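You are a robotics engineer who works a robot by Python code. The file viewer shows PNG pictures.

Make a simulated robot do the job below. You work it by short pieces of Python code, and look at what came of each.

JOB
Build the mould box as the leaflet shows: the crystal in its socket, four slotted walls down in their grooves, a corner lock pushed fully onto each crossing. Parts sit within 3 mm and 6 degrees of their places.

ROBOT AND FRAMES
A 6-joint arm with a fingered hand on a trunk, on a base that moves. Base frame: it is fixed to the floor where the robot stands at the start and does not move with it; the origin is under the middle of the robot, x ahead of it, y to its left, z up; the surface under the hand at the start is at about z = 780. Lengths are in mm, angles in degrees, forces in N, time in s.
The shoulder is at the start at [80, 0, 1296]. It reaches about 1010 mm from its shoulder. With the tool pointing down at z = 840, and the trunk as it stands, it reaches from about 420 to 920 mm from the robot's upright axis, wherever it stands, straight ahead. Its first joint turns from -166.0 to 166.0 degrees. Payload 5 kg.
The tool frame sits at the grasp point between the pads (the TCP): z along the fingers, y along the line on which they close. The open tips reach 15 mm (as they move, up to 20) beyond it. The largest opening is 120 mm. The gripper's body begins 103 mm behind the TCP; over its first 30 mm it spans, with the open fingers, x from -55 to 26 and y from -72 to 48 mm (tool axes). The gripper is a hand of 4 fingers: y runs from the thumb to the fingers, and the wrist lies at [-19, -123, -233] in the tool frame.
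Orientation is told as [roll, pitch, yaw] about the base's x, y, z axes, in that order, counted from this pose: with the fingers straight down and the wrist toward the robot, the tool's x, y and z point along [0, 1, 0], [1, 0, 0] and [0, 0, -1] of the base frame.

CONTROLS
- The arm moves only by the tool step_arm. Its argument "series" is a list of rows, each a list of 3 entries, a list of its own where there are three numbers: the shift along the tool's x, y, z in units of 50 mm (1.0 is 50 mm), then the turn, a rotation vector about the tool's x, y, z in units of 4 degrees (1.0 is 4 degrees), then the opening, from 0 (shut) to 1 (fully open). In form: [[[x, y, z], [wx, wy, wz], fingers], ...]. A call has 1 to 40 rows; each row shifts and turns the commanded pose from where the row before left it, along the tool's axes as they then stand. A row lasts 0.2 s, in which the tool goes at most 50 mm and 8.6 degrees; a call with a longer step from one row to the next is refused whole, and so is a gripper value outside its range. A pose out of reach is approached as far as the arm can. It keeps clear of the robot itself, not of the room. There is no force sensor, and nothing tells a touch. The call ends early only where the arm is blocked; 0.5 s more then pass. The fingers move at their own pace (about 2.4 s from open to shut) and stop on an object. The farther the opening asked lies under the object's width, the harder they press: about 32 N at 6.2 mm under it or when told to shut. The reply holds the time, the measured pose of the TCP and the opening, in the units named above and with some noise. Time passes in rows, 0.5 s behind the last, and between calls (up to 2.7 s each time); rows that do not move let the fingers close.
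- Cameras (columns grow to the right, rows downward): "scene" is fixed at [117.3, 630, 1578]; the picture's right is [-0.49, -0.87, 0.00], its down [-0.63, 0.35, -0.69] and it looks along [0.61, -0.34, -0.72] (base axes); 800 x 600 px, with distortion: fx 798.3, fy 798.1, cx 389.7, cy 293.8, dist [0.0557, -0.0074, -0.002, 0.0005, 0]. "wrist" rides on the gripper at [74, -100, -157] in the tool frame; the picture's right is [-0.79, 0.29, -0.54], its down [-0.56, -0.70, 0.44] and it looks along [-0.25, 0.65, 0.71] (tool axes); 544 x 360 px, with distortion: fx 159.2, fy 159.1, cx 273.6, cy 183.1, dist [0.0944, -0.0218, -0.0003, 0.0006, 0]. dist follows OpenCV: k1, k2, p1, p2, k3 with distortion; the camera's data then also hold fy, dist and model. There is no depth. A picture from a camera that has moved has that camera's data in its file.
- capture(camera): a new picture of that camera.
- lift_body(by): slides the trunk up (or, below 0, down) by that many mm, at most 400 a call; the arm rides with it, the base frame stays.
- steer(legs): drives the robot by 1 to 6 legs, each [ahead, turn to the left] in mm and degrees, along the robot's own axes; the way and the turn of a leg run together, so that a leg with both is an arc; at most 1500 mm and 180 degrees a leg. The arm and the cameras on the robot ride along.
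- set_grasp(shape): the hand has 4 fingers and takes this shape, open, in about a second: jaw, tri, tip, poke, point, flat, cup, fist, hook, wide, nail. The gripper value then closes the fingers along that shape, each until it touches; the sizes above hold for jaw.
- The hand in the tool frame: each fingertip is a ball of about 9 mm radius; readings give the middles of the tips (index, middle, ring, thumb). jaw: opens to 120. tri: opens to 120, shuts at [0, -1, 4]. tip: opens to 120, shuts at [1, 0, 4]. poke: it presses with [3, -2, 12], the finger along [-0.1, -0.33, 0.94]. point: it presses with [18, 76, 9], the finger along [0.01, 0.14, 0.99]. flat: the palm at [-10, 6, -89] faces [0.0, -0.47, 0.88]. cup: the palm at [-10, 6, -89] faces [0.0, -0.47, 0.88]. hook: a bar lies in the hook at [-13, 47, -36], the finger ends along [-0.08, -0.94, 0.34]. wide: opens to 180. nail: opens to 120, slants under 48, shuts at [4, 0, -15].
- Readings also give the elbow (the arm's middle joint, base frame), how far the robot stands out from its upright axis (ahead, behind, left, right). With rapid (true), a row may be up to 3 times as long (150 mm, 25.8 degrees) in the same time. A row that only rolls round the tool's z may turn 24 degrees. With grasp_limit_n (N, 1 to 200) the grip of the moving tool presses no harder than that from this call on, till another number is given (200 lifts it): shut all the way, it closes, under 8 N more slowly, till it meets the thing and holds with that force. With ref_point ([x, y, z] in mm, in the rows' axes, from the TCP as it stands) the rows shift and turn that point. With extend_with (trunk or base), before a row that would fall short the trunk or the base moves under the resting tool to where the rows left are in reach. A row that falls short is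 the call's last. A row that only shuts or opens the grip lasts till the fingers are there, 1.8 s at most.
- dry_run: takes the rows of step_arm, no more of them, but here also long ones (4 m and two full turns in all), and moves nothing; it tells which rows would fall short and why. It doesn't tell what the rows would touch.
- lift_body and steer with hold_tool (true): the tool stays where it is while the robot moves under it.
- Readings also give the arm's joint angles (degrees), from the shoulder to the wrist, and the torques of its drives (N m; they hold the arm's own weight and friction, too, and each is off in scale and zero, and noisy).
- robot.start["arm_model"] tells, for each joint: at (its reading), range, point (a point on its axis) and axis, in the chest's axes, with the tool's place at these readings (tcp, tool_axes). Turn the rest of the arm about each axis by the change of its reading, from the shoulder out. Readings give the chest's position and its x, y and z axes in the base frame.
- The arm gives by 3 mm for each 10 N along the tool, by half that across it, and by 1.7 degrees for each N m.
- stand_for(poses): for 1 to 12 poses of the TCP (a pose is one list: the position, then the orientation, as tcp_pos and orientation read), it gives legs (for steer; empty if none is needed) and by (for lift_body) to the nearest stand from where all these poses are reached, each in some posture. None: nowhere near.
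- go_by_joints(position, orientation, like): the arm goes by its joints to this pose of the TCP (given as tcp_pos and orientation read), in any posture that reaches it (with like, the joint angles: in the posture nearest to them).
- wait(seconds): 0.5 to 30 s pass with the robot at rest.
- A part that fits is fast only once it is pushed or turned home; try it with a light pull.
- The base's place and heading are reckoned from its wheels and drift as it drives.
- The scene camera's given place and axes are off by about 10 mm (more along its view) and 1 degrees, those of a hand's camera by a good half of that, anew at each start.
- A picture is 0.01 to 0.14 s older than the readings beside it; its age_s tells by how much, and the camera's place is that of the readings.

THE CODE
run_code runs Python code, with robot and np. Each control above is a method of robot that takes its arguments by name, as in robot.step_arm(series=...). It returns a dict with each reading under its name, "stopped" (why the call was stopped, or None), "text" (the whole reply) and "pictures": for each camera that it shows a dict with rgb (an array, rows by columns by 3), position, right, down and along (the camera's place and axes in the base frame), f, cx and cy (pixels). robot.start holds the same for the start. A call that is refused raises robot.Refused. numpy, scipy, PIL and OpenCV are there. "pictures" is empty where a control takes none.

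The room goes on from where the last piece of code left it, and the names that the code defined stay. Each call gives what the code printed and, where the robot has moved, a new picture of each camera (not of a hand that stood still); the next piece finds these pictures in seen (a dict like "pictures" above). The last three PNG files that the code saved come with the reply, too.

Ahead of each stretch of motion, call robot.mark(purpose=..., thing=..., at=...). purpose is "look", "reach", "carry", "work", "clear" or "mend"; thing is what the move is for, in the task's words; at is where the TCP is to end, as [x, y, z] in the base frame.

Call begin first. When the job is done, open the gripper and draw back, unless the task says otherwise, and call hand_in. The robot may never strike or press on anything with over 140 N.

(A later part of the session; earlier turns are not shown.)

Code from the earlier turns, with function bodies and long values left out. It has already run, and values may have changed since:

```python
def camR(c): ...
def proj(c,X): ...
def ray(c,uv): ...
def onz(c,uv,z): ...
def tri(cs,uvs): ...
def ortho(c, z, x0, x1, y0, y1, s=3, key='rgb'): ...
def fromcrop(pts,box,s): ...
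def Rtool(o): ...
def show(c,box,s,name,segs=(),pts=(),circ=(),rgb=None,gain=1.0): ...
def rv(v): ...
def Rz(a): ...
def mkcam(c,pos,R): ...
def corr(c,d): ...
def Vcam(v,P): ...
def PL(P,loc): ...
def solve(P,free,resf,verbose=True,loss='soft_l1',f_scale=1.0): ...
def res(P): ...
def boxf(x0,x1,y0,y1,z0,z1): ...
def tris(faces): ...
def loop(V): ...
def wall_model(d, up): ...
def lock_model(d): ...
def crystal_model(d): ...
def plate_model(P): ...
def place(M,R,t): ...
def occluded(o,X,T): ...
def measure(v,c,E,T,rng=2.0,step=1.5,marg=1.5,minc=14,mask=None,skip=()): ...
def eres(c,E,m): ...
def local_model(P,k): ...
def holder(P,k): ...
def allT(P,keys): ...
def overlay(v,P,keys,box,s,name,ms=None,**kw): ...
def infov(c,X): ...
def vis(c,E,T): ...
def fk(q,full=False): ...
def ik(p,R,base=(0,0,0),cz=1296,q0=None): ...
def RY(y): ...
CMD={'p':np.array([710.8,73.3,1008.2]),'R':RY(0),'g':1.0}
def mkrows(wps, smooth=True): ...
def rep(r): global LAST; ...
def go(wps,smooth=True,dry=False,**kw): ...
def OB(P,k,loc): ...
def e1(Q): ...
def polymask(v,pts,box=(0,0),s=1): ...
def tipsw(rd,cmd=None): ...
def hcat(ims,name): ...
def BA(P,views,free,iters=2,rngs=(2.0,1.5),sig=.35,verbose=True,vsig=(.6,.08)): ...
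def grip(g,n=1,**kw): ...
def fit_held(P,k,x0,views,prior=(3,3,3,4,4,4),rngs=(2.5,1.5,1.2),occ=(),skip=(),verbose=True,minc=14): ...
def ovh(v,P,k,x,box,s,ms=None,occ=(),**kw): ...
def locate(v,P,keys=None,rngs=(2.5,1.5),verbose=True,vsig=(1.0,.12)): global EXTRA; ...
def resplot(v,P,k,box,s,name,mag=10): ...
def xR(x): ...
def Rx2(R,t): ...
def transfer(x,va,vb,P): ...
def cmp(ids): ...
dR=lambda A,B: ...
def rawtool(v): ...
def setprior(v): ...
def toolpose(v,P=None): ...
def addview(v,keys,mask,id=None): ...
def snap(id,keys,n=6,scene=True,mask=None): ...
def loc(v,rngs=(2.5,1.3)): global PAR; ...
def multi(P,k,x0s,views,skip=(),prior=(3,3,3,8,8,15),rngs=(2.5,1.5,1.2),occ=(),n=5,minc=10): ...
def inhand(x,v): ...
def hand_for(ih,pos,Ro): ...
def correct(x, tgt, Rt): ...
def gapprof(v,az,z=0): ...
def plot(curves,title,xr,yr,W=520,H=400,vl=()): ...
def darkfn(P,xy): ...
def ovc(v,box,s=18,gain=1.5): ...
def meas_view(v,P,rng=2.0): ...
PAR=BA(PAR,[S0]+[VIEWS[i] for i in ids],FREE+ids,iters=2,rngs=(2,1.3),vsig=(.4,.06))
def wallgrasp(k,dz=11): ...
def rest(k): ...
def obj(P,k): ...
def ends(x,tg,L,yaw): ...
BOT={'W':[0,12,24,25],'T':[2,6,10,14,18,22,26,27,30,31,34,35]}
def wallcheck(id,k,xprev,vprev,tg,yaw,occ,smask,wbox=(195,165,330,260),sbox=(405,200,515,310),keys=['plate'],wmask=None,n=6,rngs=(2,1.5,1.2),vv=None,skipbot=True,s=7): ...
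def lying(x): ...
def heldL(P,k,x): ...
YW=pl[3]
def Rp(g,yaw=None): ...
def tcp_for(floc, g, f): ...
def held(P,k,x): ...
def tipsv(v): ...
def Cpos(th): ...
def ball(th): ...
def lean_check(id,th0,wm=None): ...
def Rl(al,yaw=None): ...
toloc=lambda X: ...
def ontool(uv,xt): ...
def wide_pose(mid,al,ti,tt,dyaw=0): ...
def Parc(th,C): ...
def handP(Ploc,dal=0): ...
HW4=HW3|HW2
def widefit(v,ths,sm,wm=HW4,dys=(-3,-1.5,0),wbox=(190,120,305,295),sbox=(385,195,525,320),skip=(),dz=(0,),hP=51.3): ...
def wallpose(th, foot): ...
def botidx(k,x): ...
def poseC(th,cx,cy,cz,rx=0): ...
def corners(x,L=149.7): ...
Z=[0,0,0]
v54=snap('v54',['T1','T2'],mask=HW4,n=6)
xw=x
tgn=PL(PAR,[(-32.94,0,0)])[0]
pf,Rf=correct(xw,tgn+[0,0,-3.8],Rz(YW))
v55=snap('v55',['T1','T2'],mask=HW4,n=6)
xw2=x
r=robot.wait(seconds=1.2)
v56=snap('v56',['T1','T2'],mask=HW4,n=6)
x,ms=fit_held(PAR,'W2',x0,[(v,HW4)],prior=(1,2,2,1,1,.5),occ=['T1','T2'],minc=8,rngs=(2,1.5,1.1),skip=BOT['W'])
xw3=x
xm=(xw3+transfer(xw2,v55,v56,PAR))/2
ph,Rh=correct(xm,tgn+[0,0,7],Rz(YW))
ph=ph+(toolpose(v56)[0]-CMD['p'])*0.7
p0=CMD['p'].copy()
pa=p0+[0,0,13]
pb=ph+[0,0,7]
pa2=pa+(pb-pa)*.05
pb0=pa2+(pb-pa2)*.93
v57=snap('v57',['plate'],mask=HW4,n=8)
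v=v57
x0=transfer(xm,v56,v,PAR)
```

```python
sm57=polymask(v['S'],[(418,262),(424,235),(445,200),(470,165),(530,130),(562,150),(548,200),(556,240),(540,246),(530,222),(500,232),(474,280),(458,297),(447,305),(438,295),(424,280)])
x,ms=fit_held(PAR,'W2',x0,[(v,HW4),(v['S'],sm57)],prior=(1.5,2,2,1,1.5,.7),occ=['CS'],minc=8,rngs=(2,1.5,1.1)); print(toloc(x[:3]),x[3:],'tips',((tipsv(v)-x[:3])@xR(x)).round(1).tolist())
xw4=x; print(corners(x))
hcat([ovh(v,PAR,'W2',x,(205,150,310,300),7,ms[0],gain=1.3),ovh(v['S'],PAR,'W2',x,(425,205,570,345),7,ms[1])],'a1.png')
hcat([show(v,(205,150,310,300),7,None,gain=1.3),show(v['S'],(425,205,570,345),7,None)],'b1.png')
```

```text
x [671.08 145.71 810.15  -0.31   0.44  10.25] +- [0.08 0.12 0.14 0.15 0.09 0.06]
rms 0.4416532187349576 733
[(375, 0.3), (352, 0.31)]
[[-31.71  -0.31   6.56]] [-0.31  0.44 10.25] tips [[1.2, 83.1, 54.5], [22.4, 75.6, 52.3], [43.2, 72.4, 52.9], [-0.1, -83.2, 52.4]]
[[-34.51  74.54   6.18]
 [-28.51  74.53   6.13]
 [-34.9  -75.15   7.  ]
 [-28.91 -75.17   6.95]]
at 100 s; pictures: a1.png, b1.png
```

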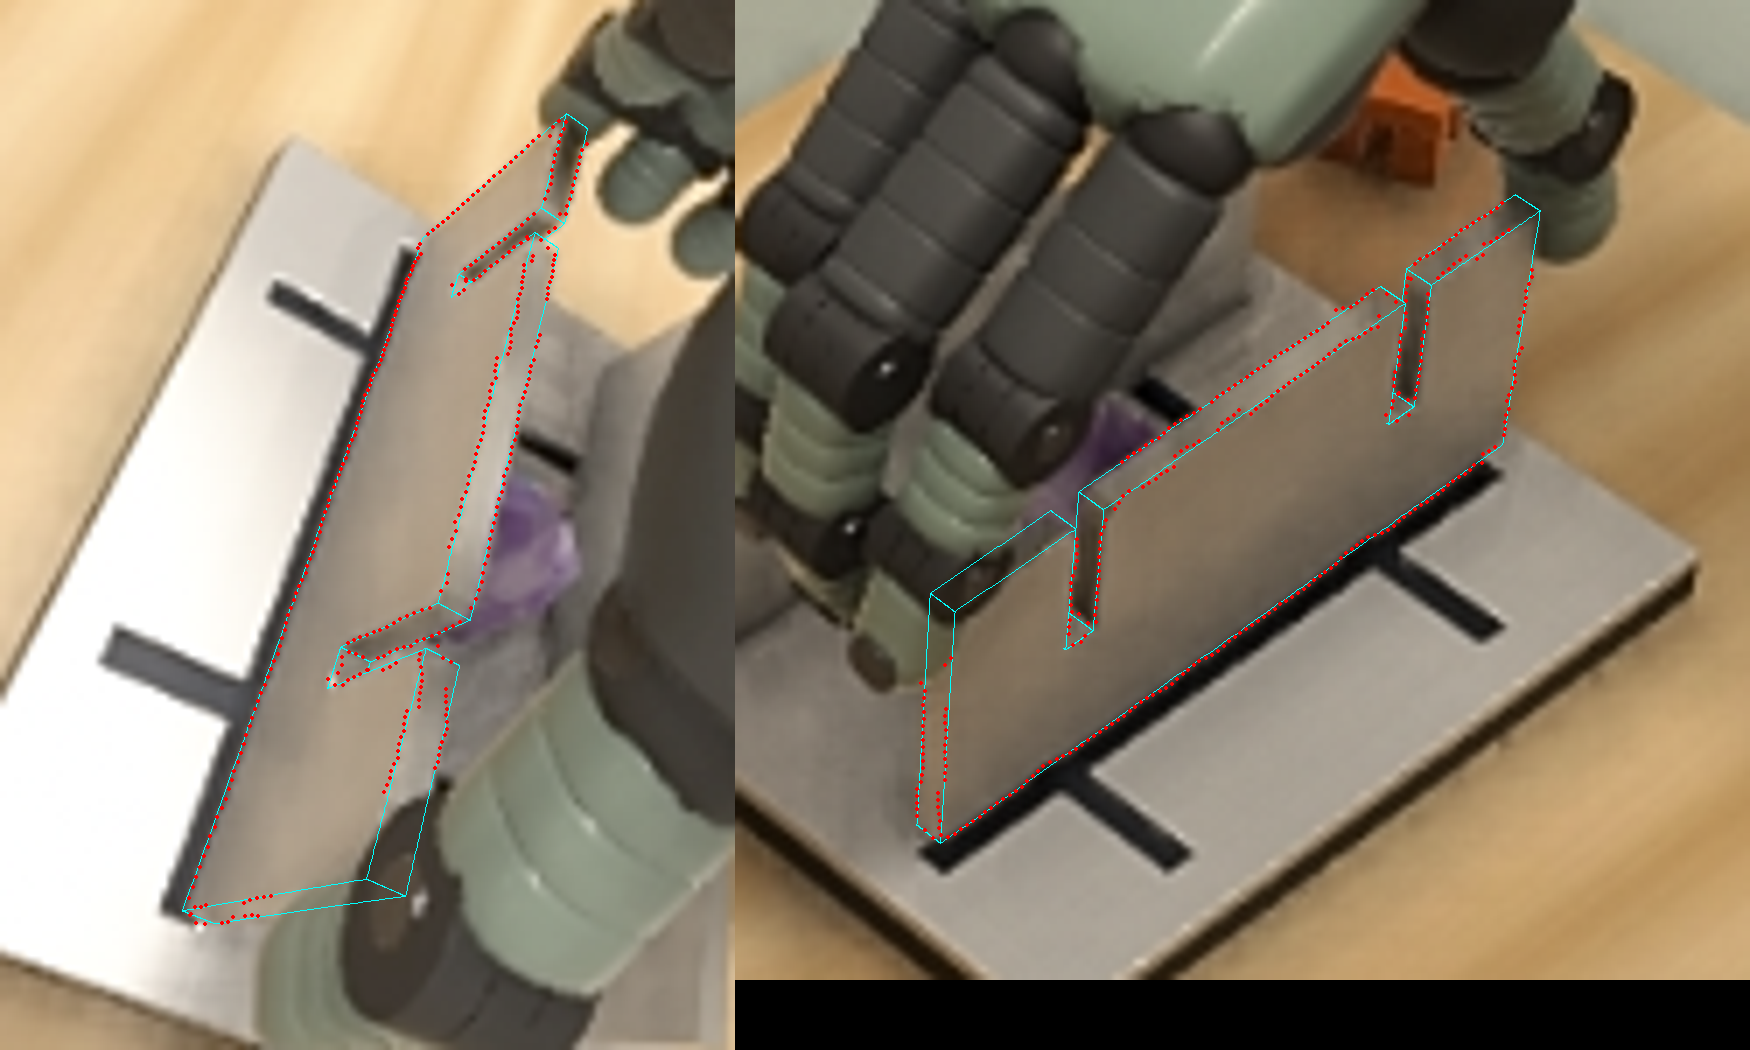

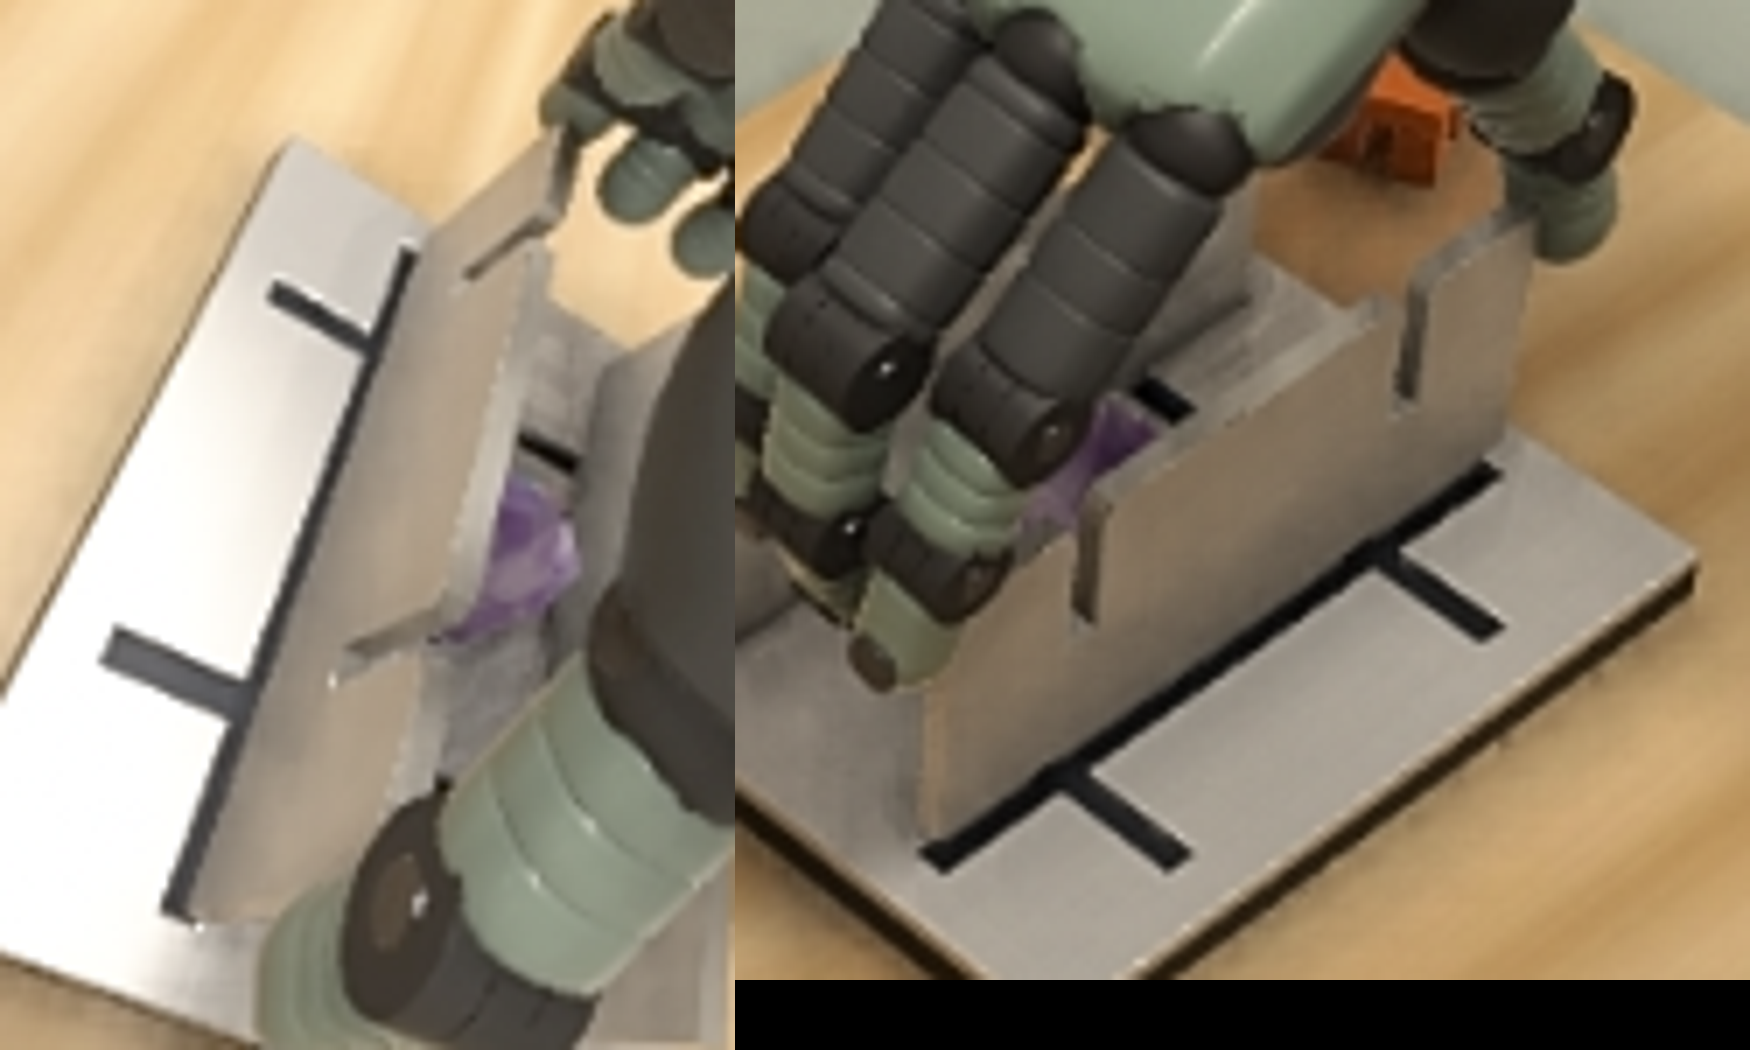

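```python
def wcheck(id,k,xprev,vprev,sm,occ,wm=HW4,wbox=(205,150,310,300),sbox=(425,205,570,345),keys=['plate'],skip=None,prior=(1.5,2,2,1,1.5,.7),name='a.png',s=7,rngs=(2,1.5,1.1)):
    v=snap(id,list(keys),mask=wm,n=8)
    PAR['@'+k]=transfer(xprev,vprev,v,PAR); v['occ']=list(dict.fromkeys(['plate','@'+k]+list(occ)+list(keys))); loc(v); x0=transfer(xprev,vprev,v,PAR)
    print('carried',toloc(x0[:3]),x0[3:])
    x,ms=fit_held(PAR,k,x0,[(v,wm),(v['S'],sm)],prior=prior,occ=occ,minc=8,rngs=rngs,skip=BOT[k[0]] if skip is None else skip)
    print('fit',toloc(x[:3]),x[3:],'tips',((tipsv(v)-x[:3])@xR(x)).round(1).tolist()); PAR['@'+k]=x
    print(corners(x,2*PAR['wd' if k[0]=='W' else 'td'][0]))
    hcat([ovh(v,PAR,k,x,wbox,s,ms[0],gain=1.3,occ=occ),ovh(v['S'],PAR,k,x,sbox,s,ms[1],occ=occ)],name)
    hcat([show(v,wbox,s,None,gain=1.3),show(v['S'],sbox,s,None)],'b'+name)
    return v,x,x0
w_=correct(xw4,tgn+[0,0,1.8],Rz(YW))
go([(*w_,.79,3)])
v58,xw5,xc5=wcheck('v58','W2',xw4,v57,sm57,['CS','@W1'])
```

```text
t 101.4 stopped None tcp [674.2, 146.7, 851.7] [-0.4, -1.9, 97.2] err [ 1.59  0.69 -2.19] [-0.11  0.12 -0.01] width 144.8
   tips [[7.3, 83.7, -3.5], [-14.3, 77.3, -1.3], [-35.2, 75.2, -1.9], [-0.3, -82.4, -6.4]] q [-1.7, 40.4, 0.0, 68.0, 40.9, -107.4, -82.5] tau [0.48, 27.97, 2.05, 6.65, 1.19, 0.16, 0.01] chest [-0.0, 0.1, 1295.2]
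v58 [-0.02 -0.29 -0.22  0.04 -0.02 -0.05] +- [0.25 0.24 0.19 0.05 0.05 0.05]
rms 0.3253576504557667 312
v58 {'plate': (306, 0.21)}
tool-cmd [ 0.92  0.13 -1.31] [-0.15  0.17 -0.01]
carried [[-33.27   0.46   0.51]] [ 0.1   0.04 10.26]
x [669.19 145.76 805.08   0.02  -0.16  10.19] +- [0.16 0.13 0.18 0.15 0.22 0.07]
rms 0.4769061780185482 576
[(287, 0.36), (283, 0.33)]
fit [[-33.55   0.07   1.49]] [ 0.02 -0.16 10.19] tips [[1.5, 83.4, 53.6], [22.8, 76.0, 51.3], [43.5, 72.8, 51.9], [0.4, -82.8, 51.2]]
[[-36.27  74.95   1.51]
 [-30.27  74.93   1.53]
 [-36.83 -74.79   1.46]
 [-30.83 -74.81   1.47]]
at 101 s; pictures: scene, wrist, a.png, ba.png
```

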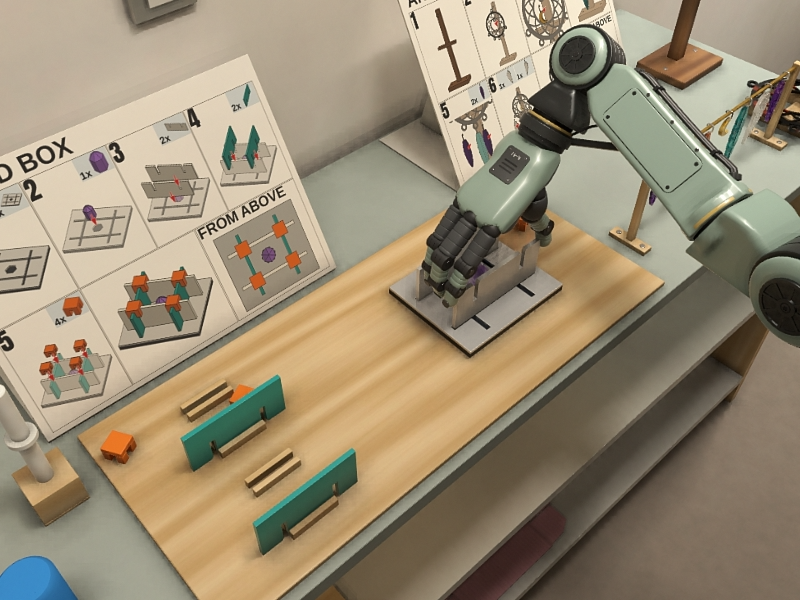

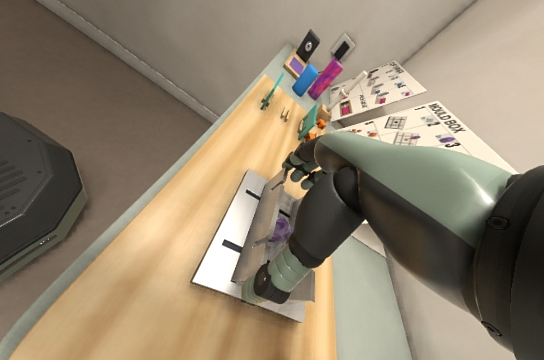

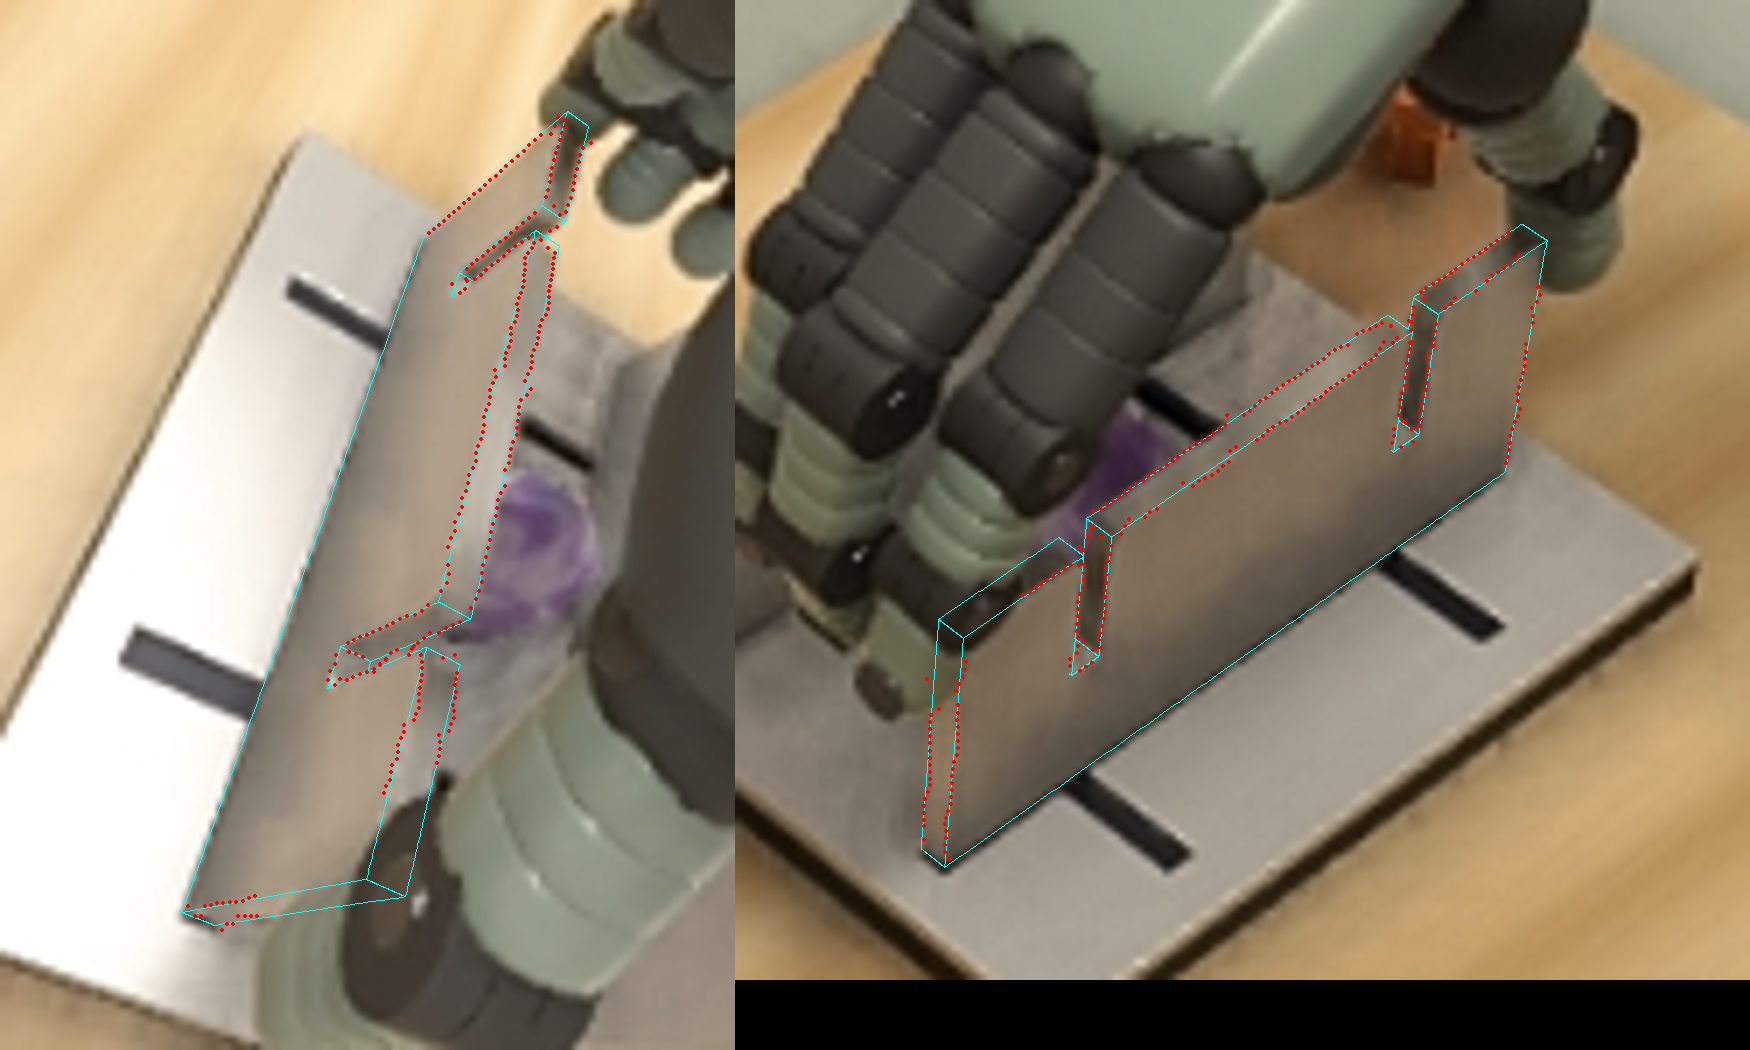

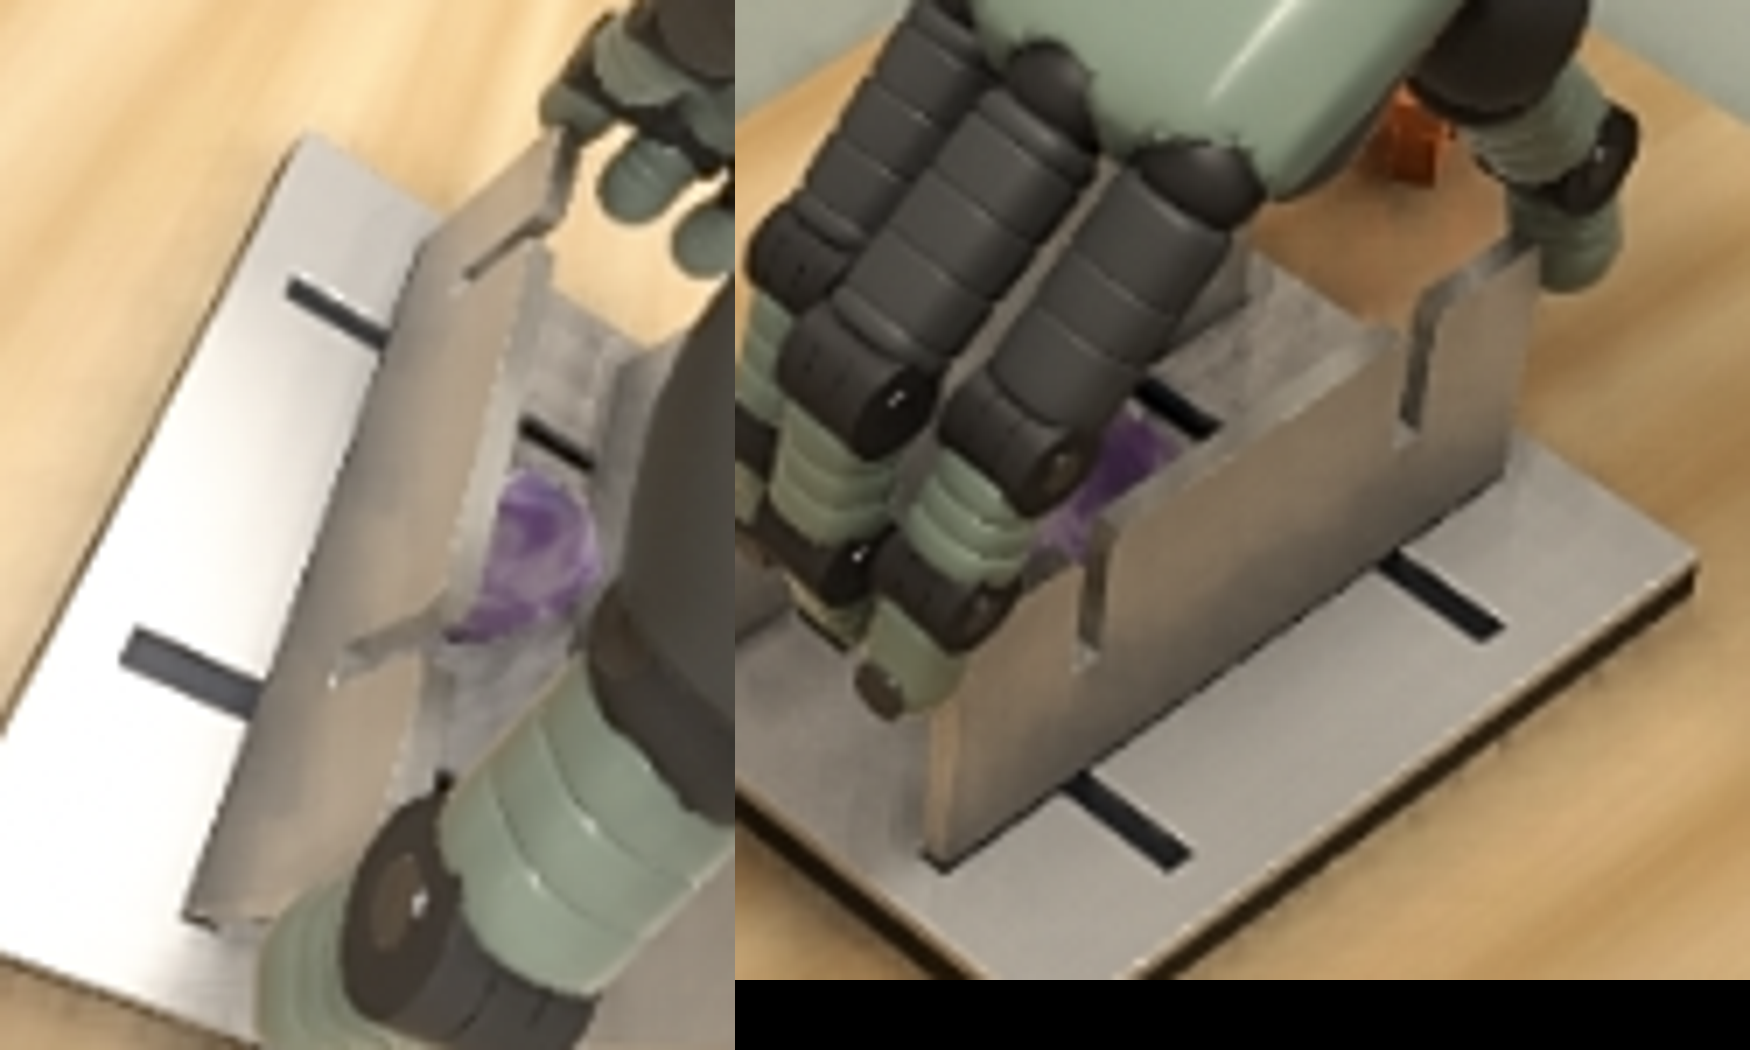

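```python
xa=(xw5+xc5)/2
wa=correct(xa,tgn+[0,0,0.3],Rz(YW)); wb=correct(xa,tgn+[0,0,-3.9],Rz(YW))
go([(*wa,.79,1),(*wb,.79,3)])
v59,xw6,xc6=wcheck('v59','W2',xa,v58,sm57,['CS','@W1'],rngs=(2.5,1.5,1.1))
```

```text
t 102.8 stopped None tcp [672.2, 145.6, 848.2] [-0.4, -1.9, 97.3] err [-0.97 -0.31 -0.79] [-0.03  0.07 -0.09] width 144.8
   tips [[7.9, 83.2, -5.1], [-14.3, 77.3, -1.3], [-35.2, 75.2, -1.9], [-0.3, -82.4, -6.4]] q [-1.6, 40.2, 0.0, 67.6, 40.8, -107.1, -83.0] tau [0.87, 26.16, 1.72, 6.99, 0.99, 0.07, -0.07] chest [-0.2, 0.3, 1295.2]
v59 [ 0.47  0.03  0.25  0.    0.05 -0.06] +- [0.25 0.24 0.19 0.05 0.05 0.05]
rms 0.3139803791550931 257
v59 {'plate': (251, 0.2)}
tool-cmd [ 0.02 -0.5  -0.69] [-0.02  0.11 -0.1 ]
carried [[-33.87  -0.35  -3.29]] [ 0.11 -0.08 10.31]
x [669.47 145.59 800.57   0.18  -0.54  10.32] +- [0.16 0.13 0.19 0.15 0.22 0.07]
rms 0.4782919157036627 583
[(284, 0.36), (293, 0.32)]
fit [[-33.31  -0.14  -3.02]] [ 0.18 -0.54 10.32] tips [[0.6, 82.6, 55.3], [22.5, 75.7, 51.3], [43.2, 72.4, 51.7], [-0.0, -83.1, 51.6]]
[[-36.2   74.73  -2.81]
 [-30.2   74.72  -2.76]
 [-36.42 -75.01  -3.28]
 [-30.42 -75.02  -3.22]]
at 103 s; pictures: scene, wrist, a.png, ba.png
```

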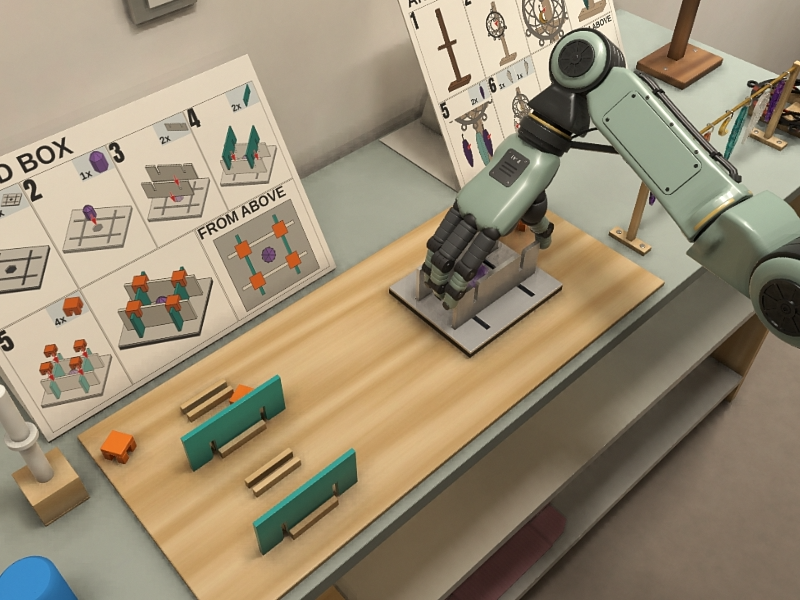

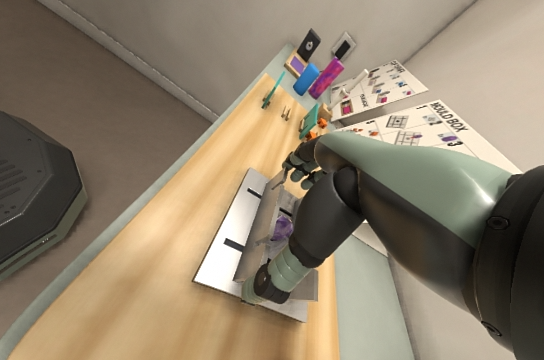

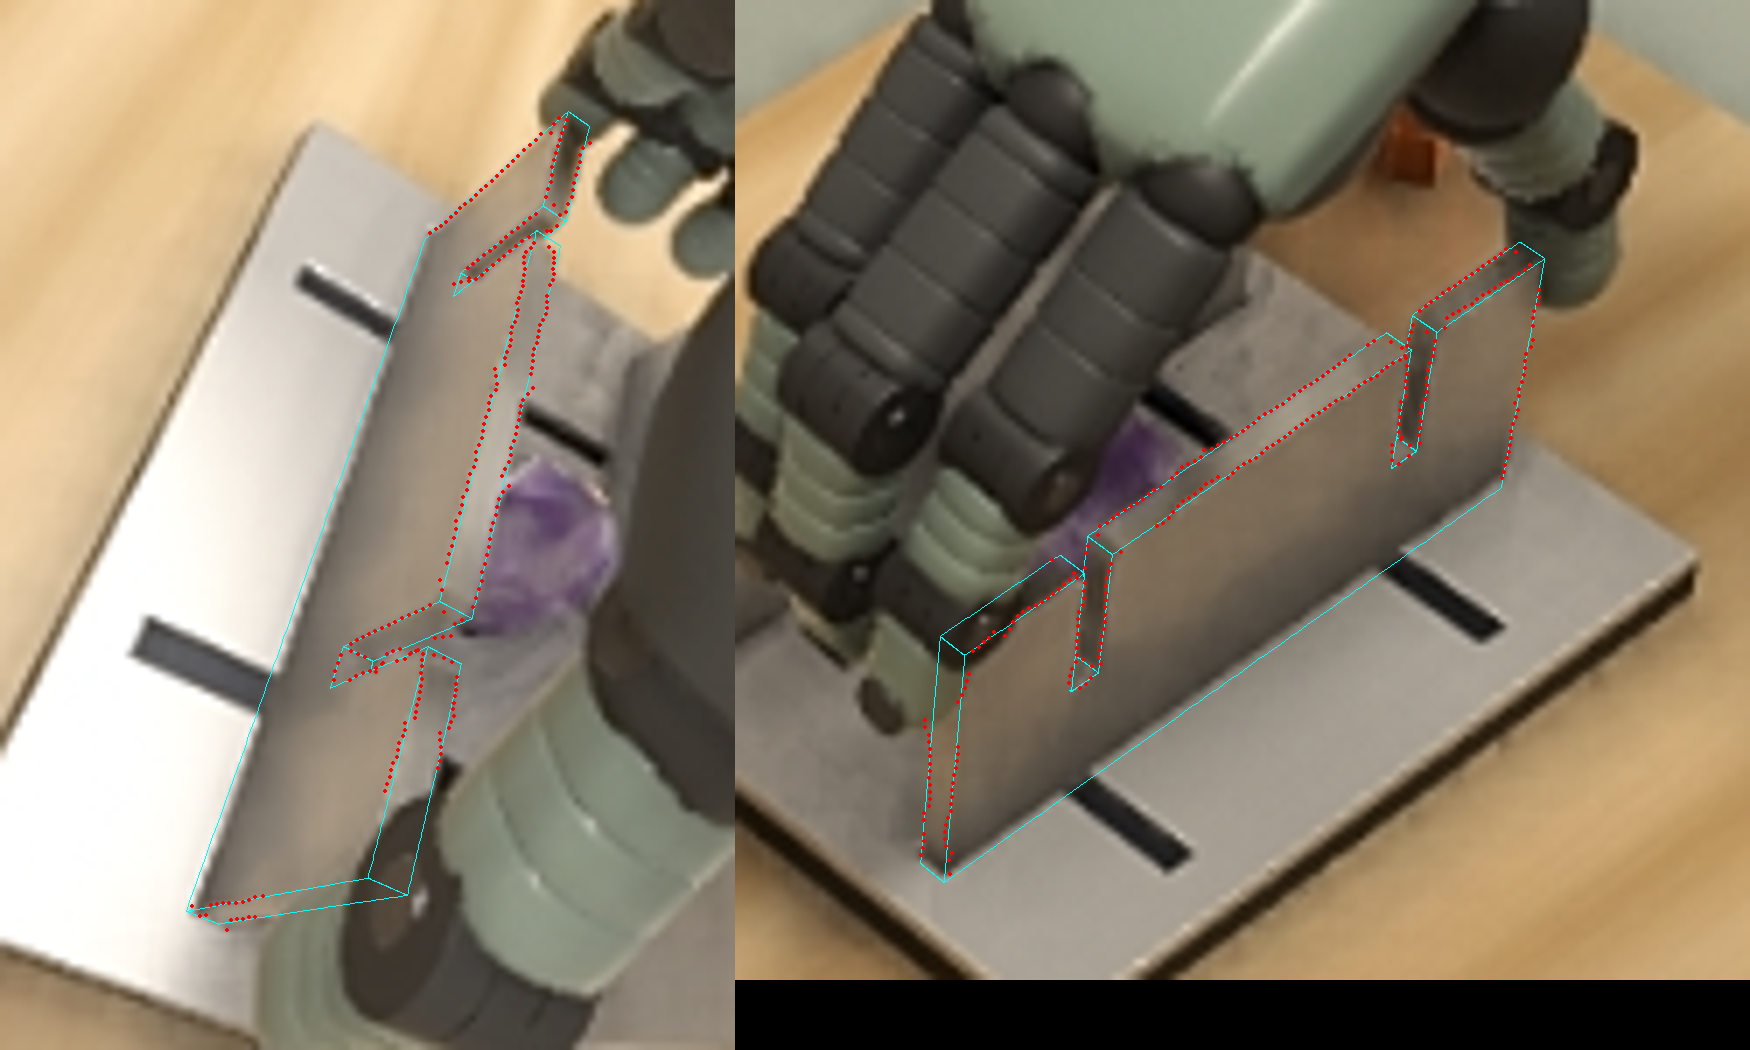

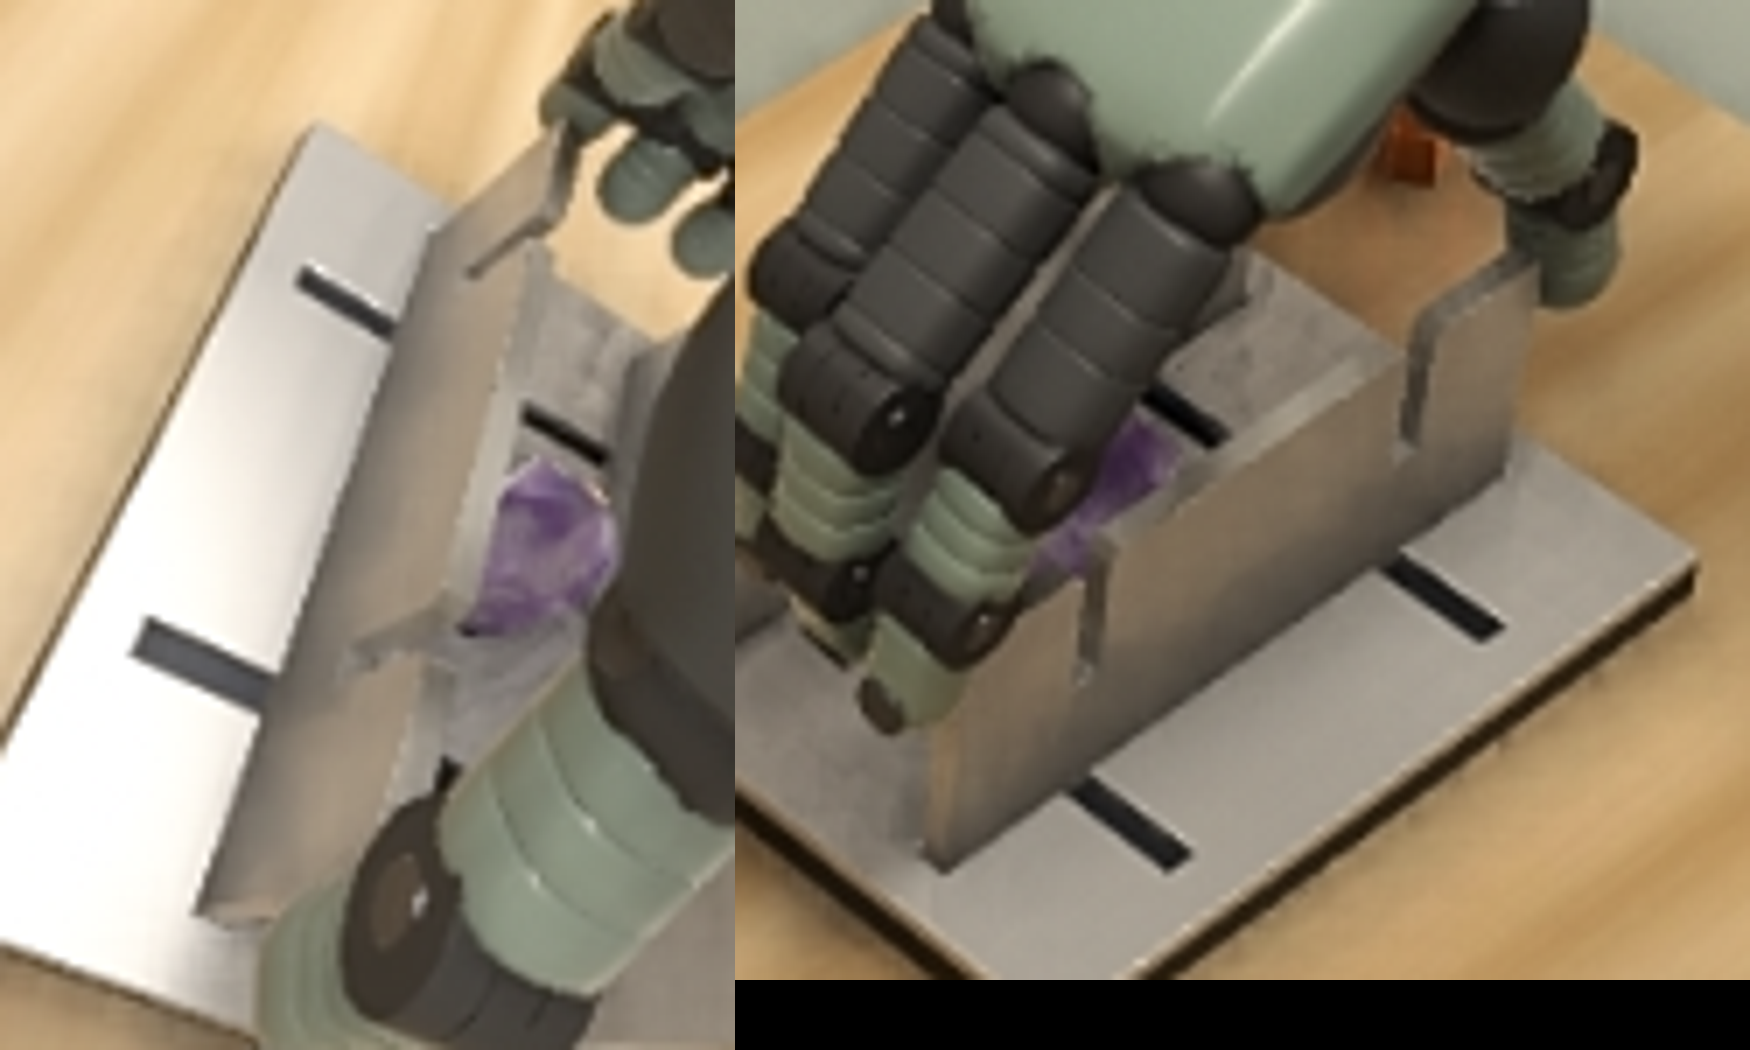

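```python
robot.mark(purpose='clear',thing='second white slotted wall',at=[round(float(a),1) for a in CMD['p']])
r=robot.step_arm(series=[[Z,Z,g] for g in (.79,.81,.83,.85,.87,.90)],grasp_limit_n=1.5); CMD['g']=.90; rep(r)
sm60=polymask(v59['S'],[(418,268),(424,238),(445,203),(470,168),(530,133),(562,153),(556,205),(566,240),(548,250),(530,228),(500,236),(474,284),(458,304),(443,314),(430,300),(420,285)])
v60,xw7,_=wcheck('v60','W2',xw6,v59,sm60,['CS','@W1'],rngs=(2.5,1.5,1.1))
```

```text
t 104.6 stopped None tcp [672.4, 145.5, 848.1] [-0.4, -1.9, 97.2] err [-0.77 -0.41 -0.89] [-0.03  0.07 -0.19] width 161.5
   tips [[8.4, 89.6, -10.7], [-14.0, 89.4, -9.1], [-35.7, 90.2, -13.9], [-0.1, -91.9, -10.2]] q [-1.7, 40.3, 0.0, 67.6, 40.7, -107.0, -83.0] tau [-0.01, 26.53, 1.72, 5.96, 1.19, 0.12, 0.0] chest [-0.1, 0.1, 1295.2]
v60 [ 0.    0.08  0.2  -0.01  0.   -0.04] +- [0.25 0.24 0.19 0.05 0.05 0.05]
rms 0.3096873055255717 314
v60 {'plate': (308, 0.21)}
tool-cmd [ 0.25 -0.56 -0.67] [-0.08  0.15 -0.13]
carried [[-33.13  -0.29  -2.99]] [ 0.13 -0.49 10.3 ]
x [669.7  145.62 799.8    0.03   0.33  10.6 ] +- [0.16 0.12 0.18 0.15 0.22 0.07]
rms 0.45295899580191756 569
[(289, 0.37), (274, 0.27)]
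fit [[-33.08  -0.15  -3.79]] [ 0.03  0.33 10.6 ] tips [[0.0, 88.6, 62.0], [22.4, 87.2, 60.7], [44.0, 86.5, 65.7], [-2.0, -92.9, 55.8]]
[[-36.34  74.71  -3.73]
 [-30.34  74.73  -3.76]
 [-35.81 -75.03  -3.82]
 [-29.81 -75.01  -3.86]]
at 105 s; pictures: scene, wrist, a.png, ba.png
```

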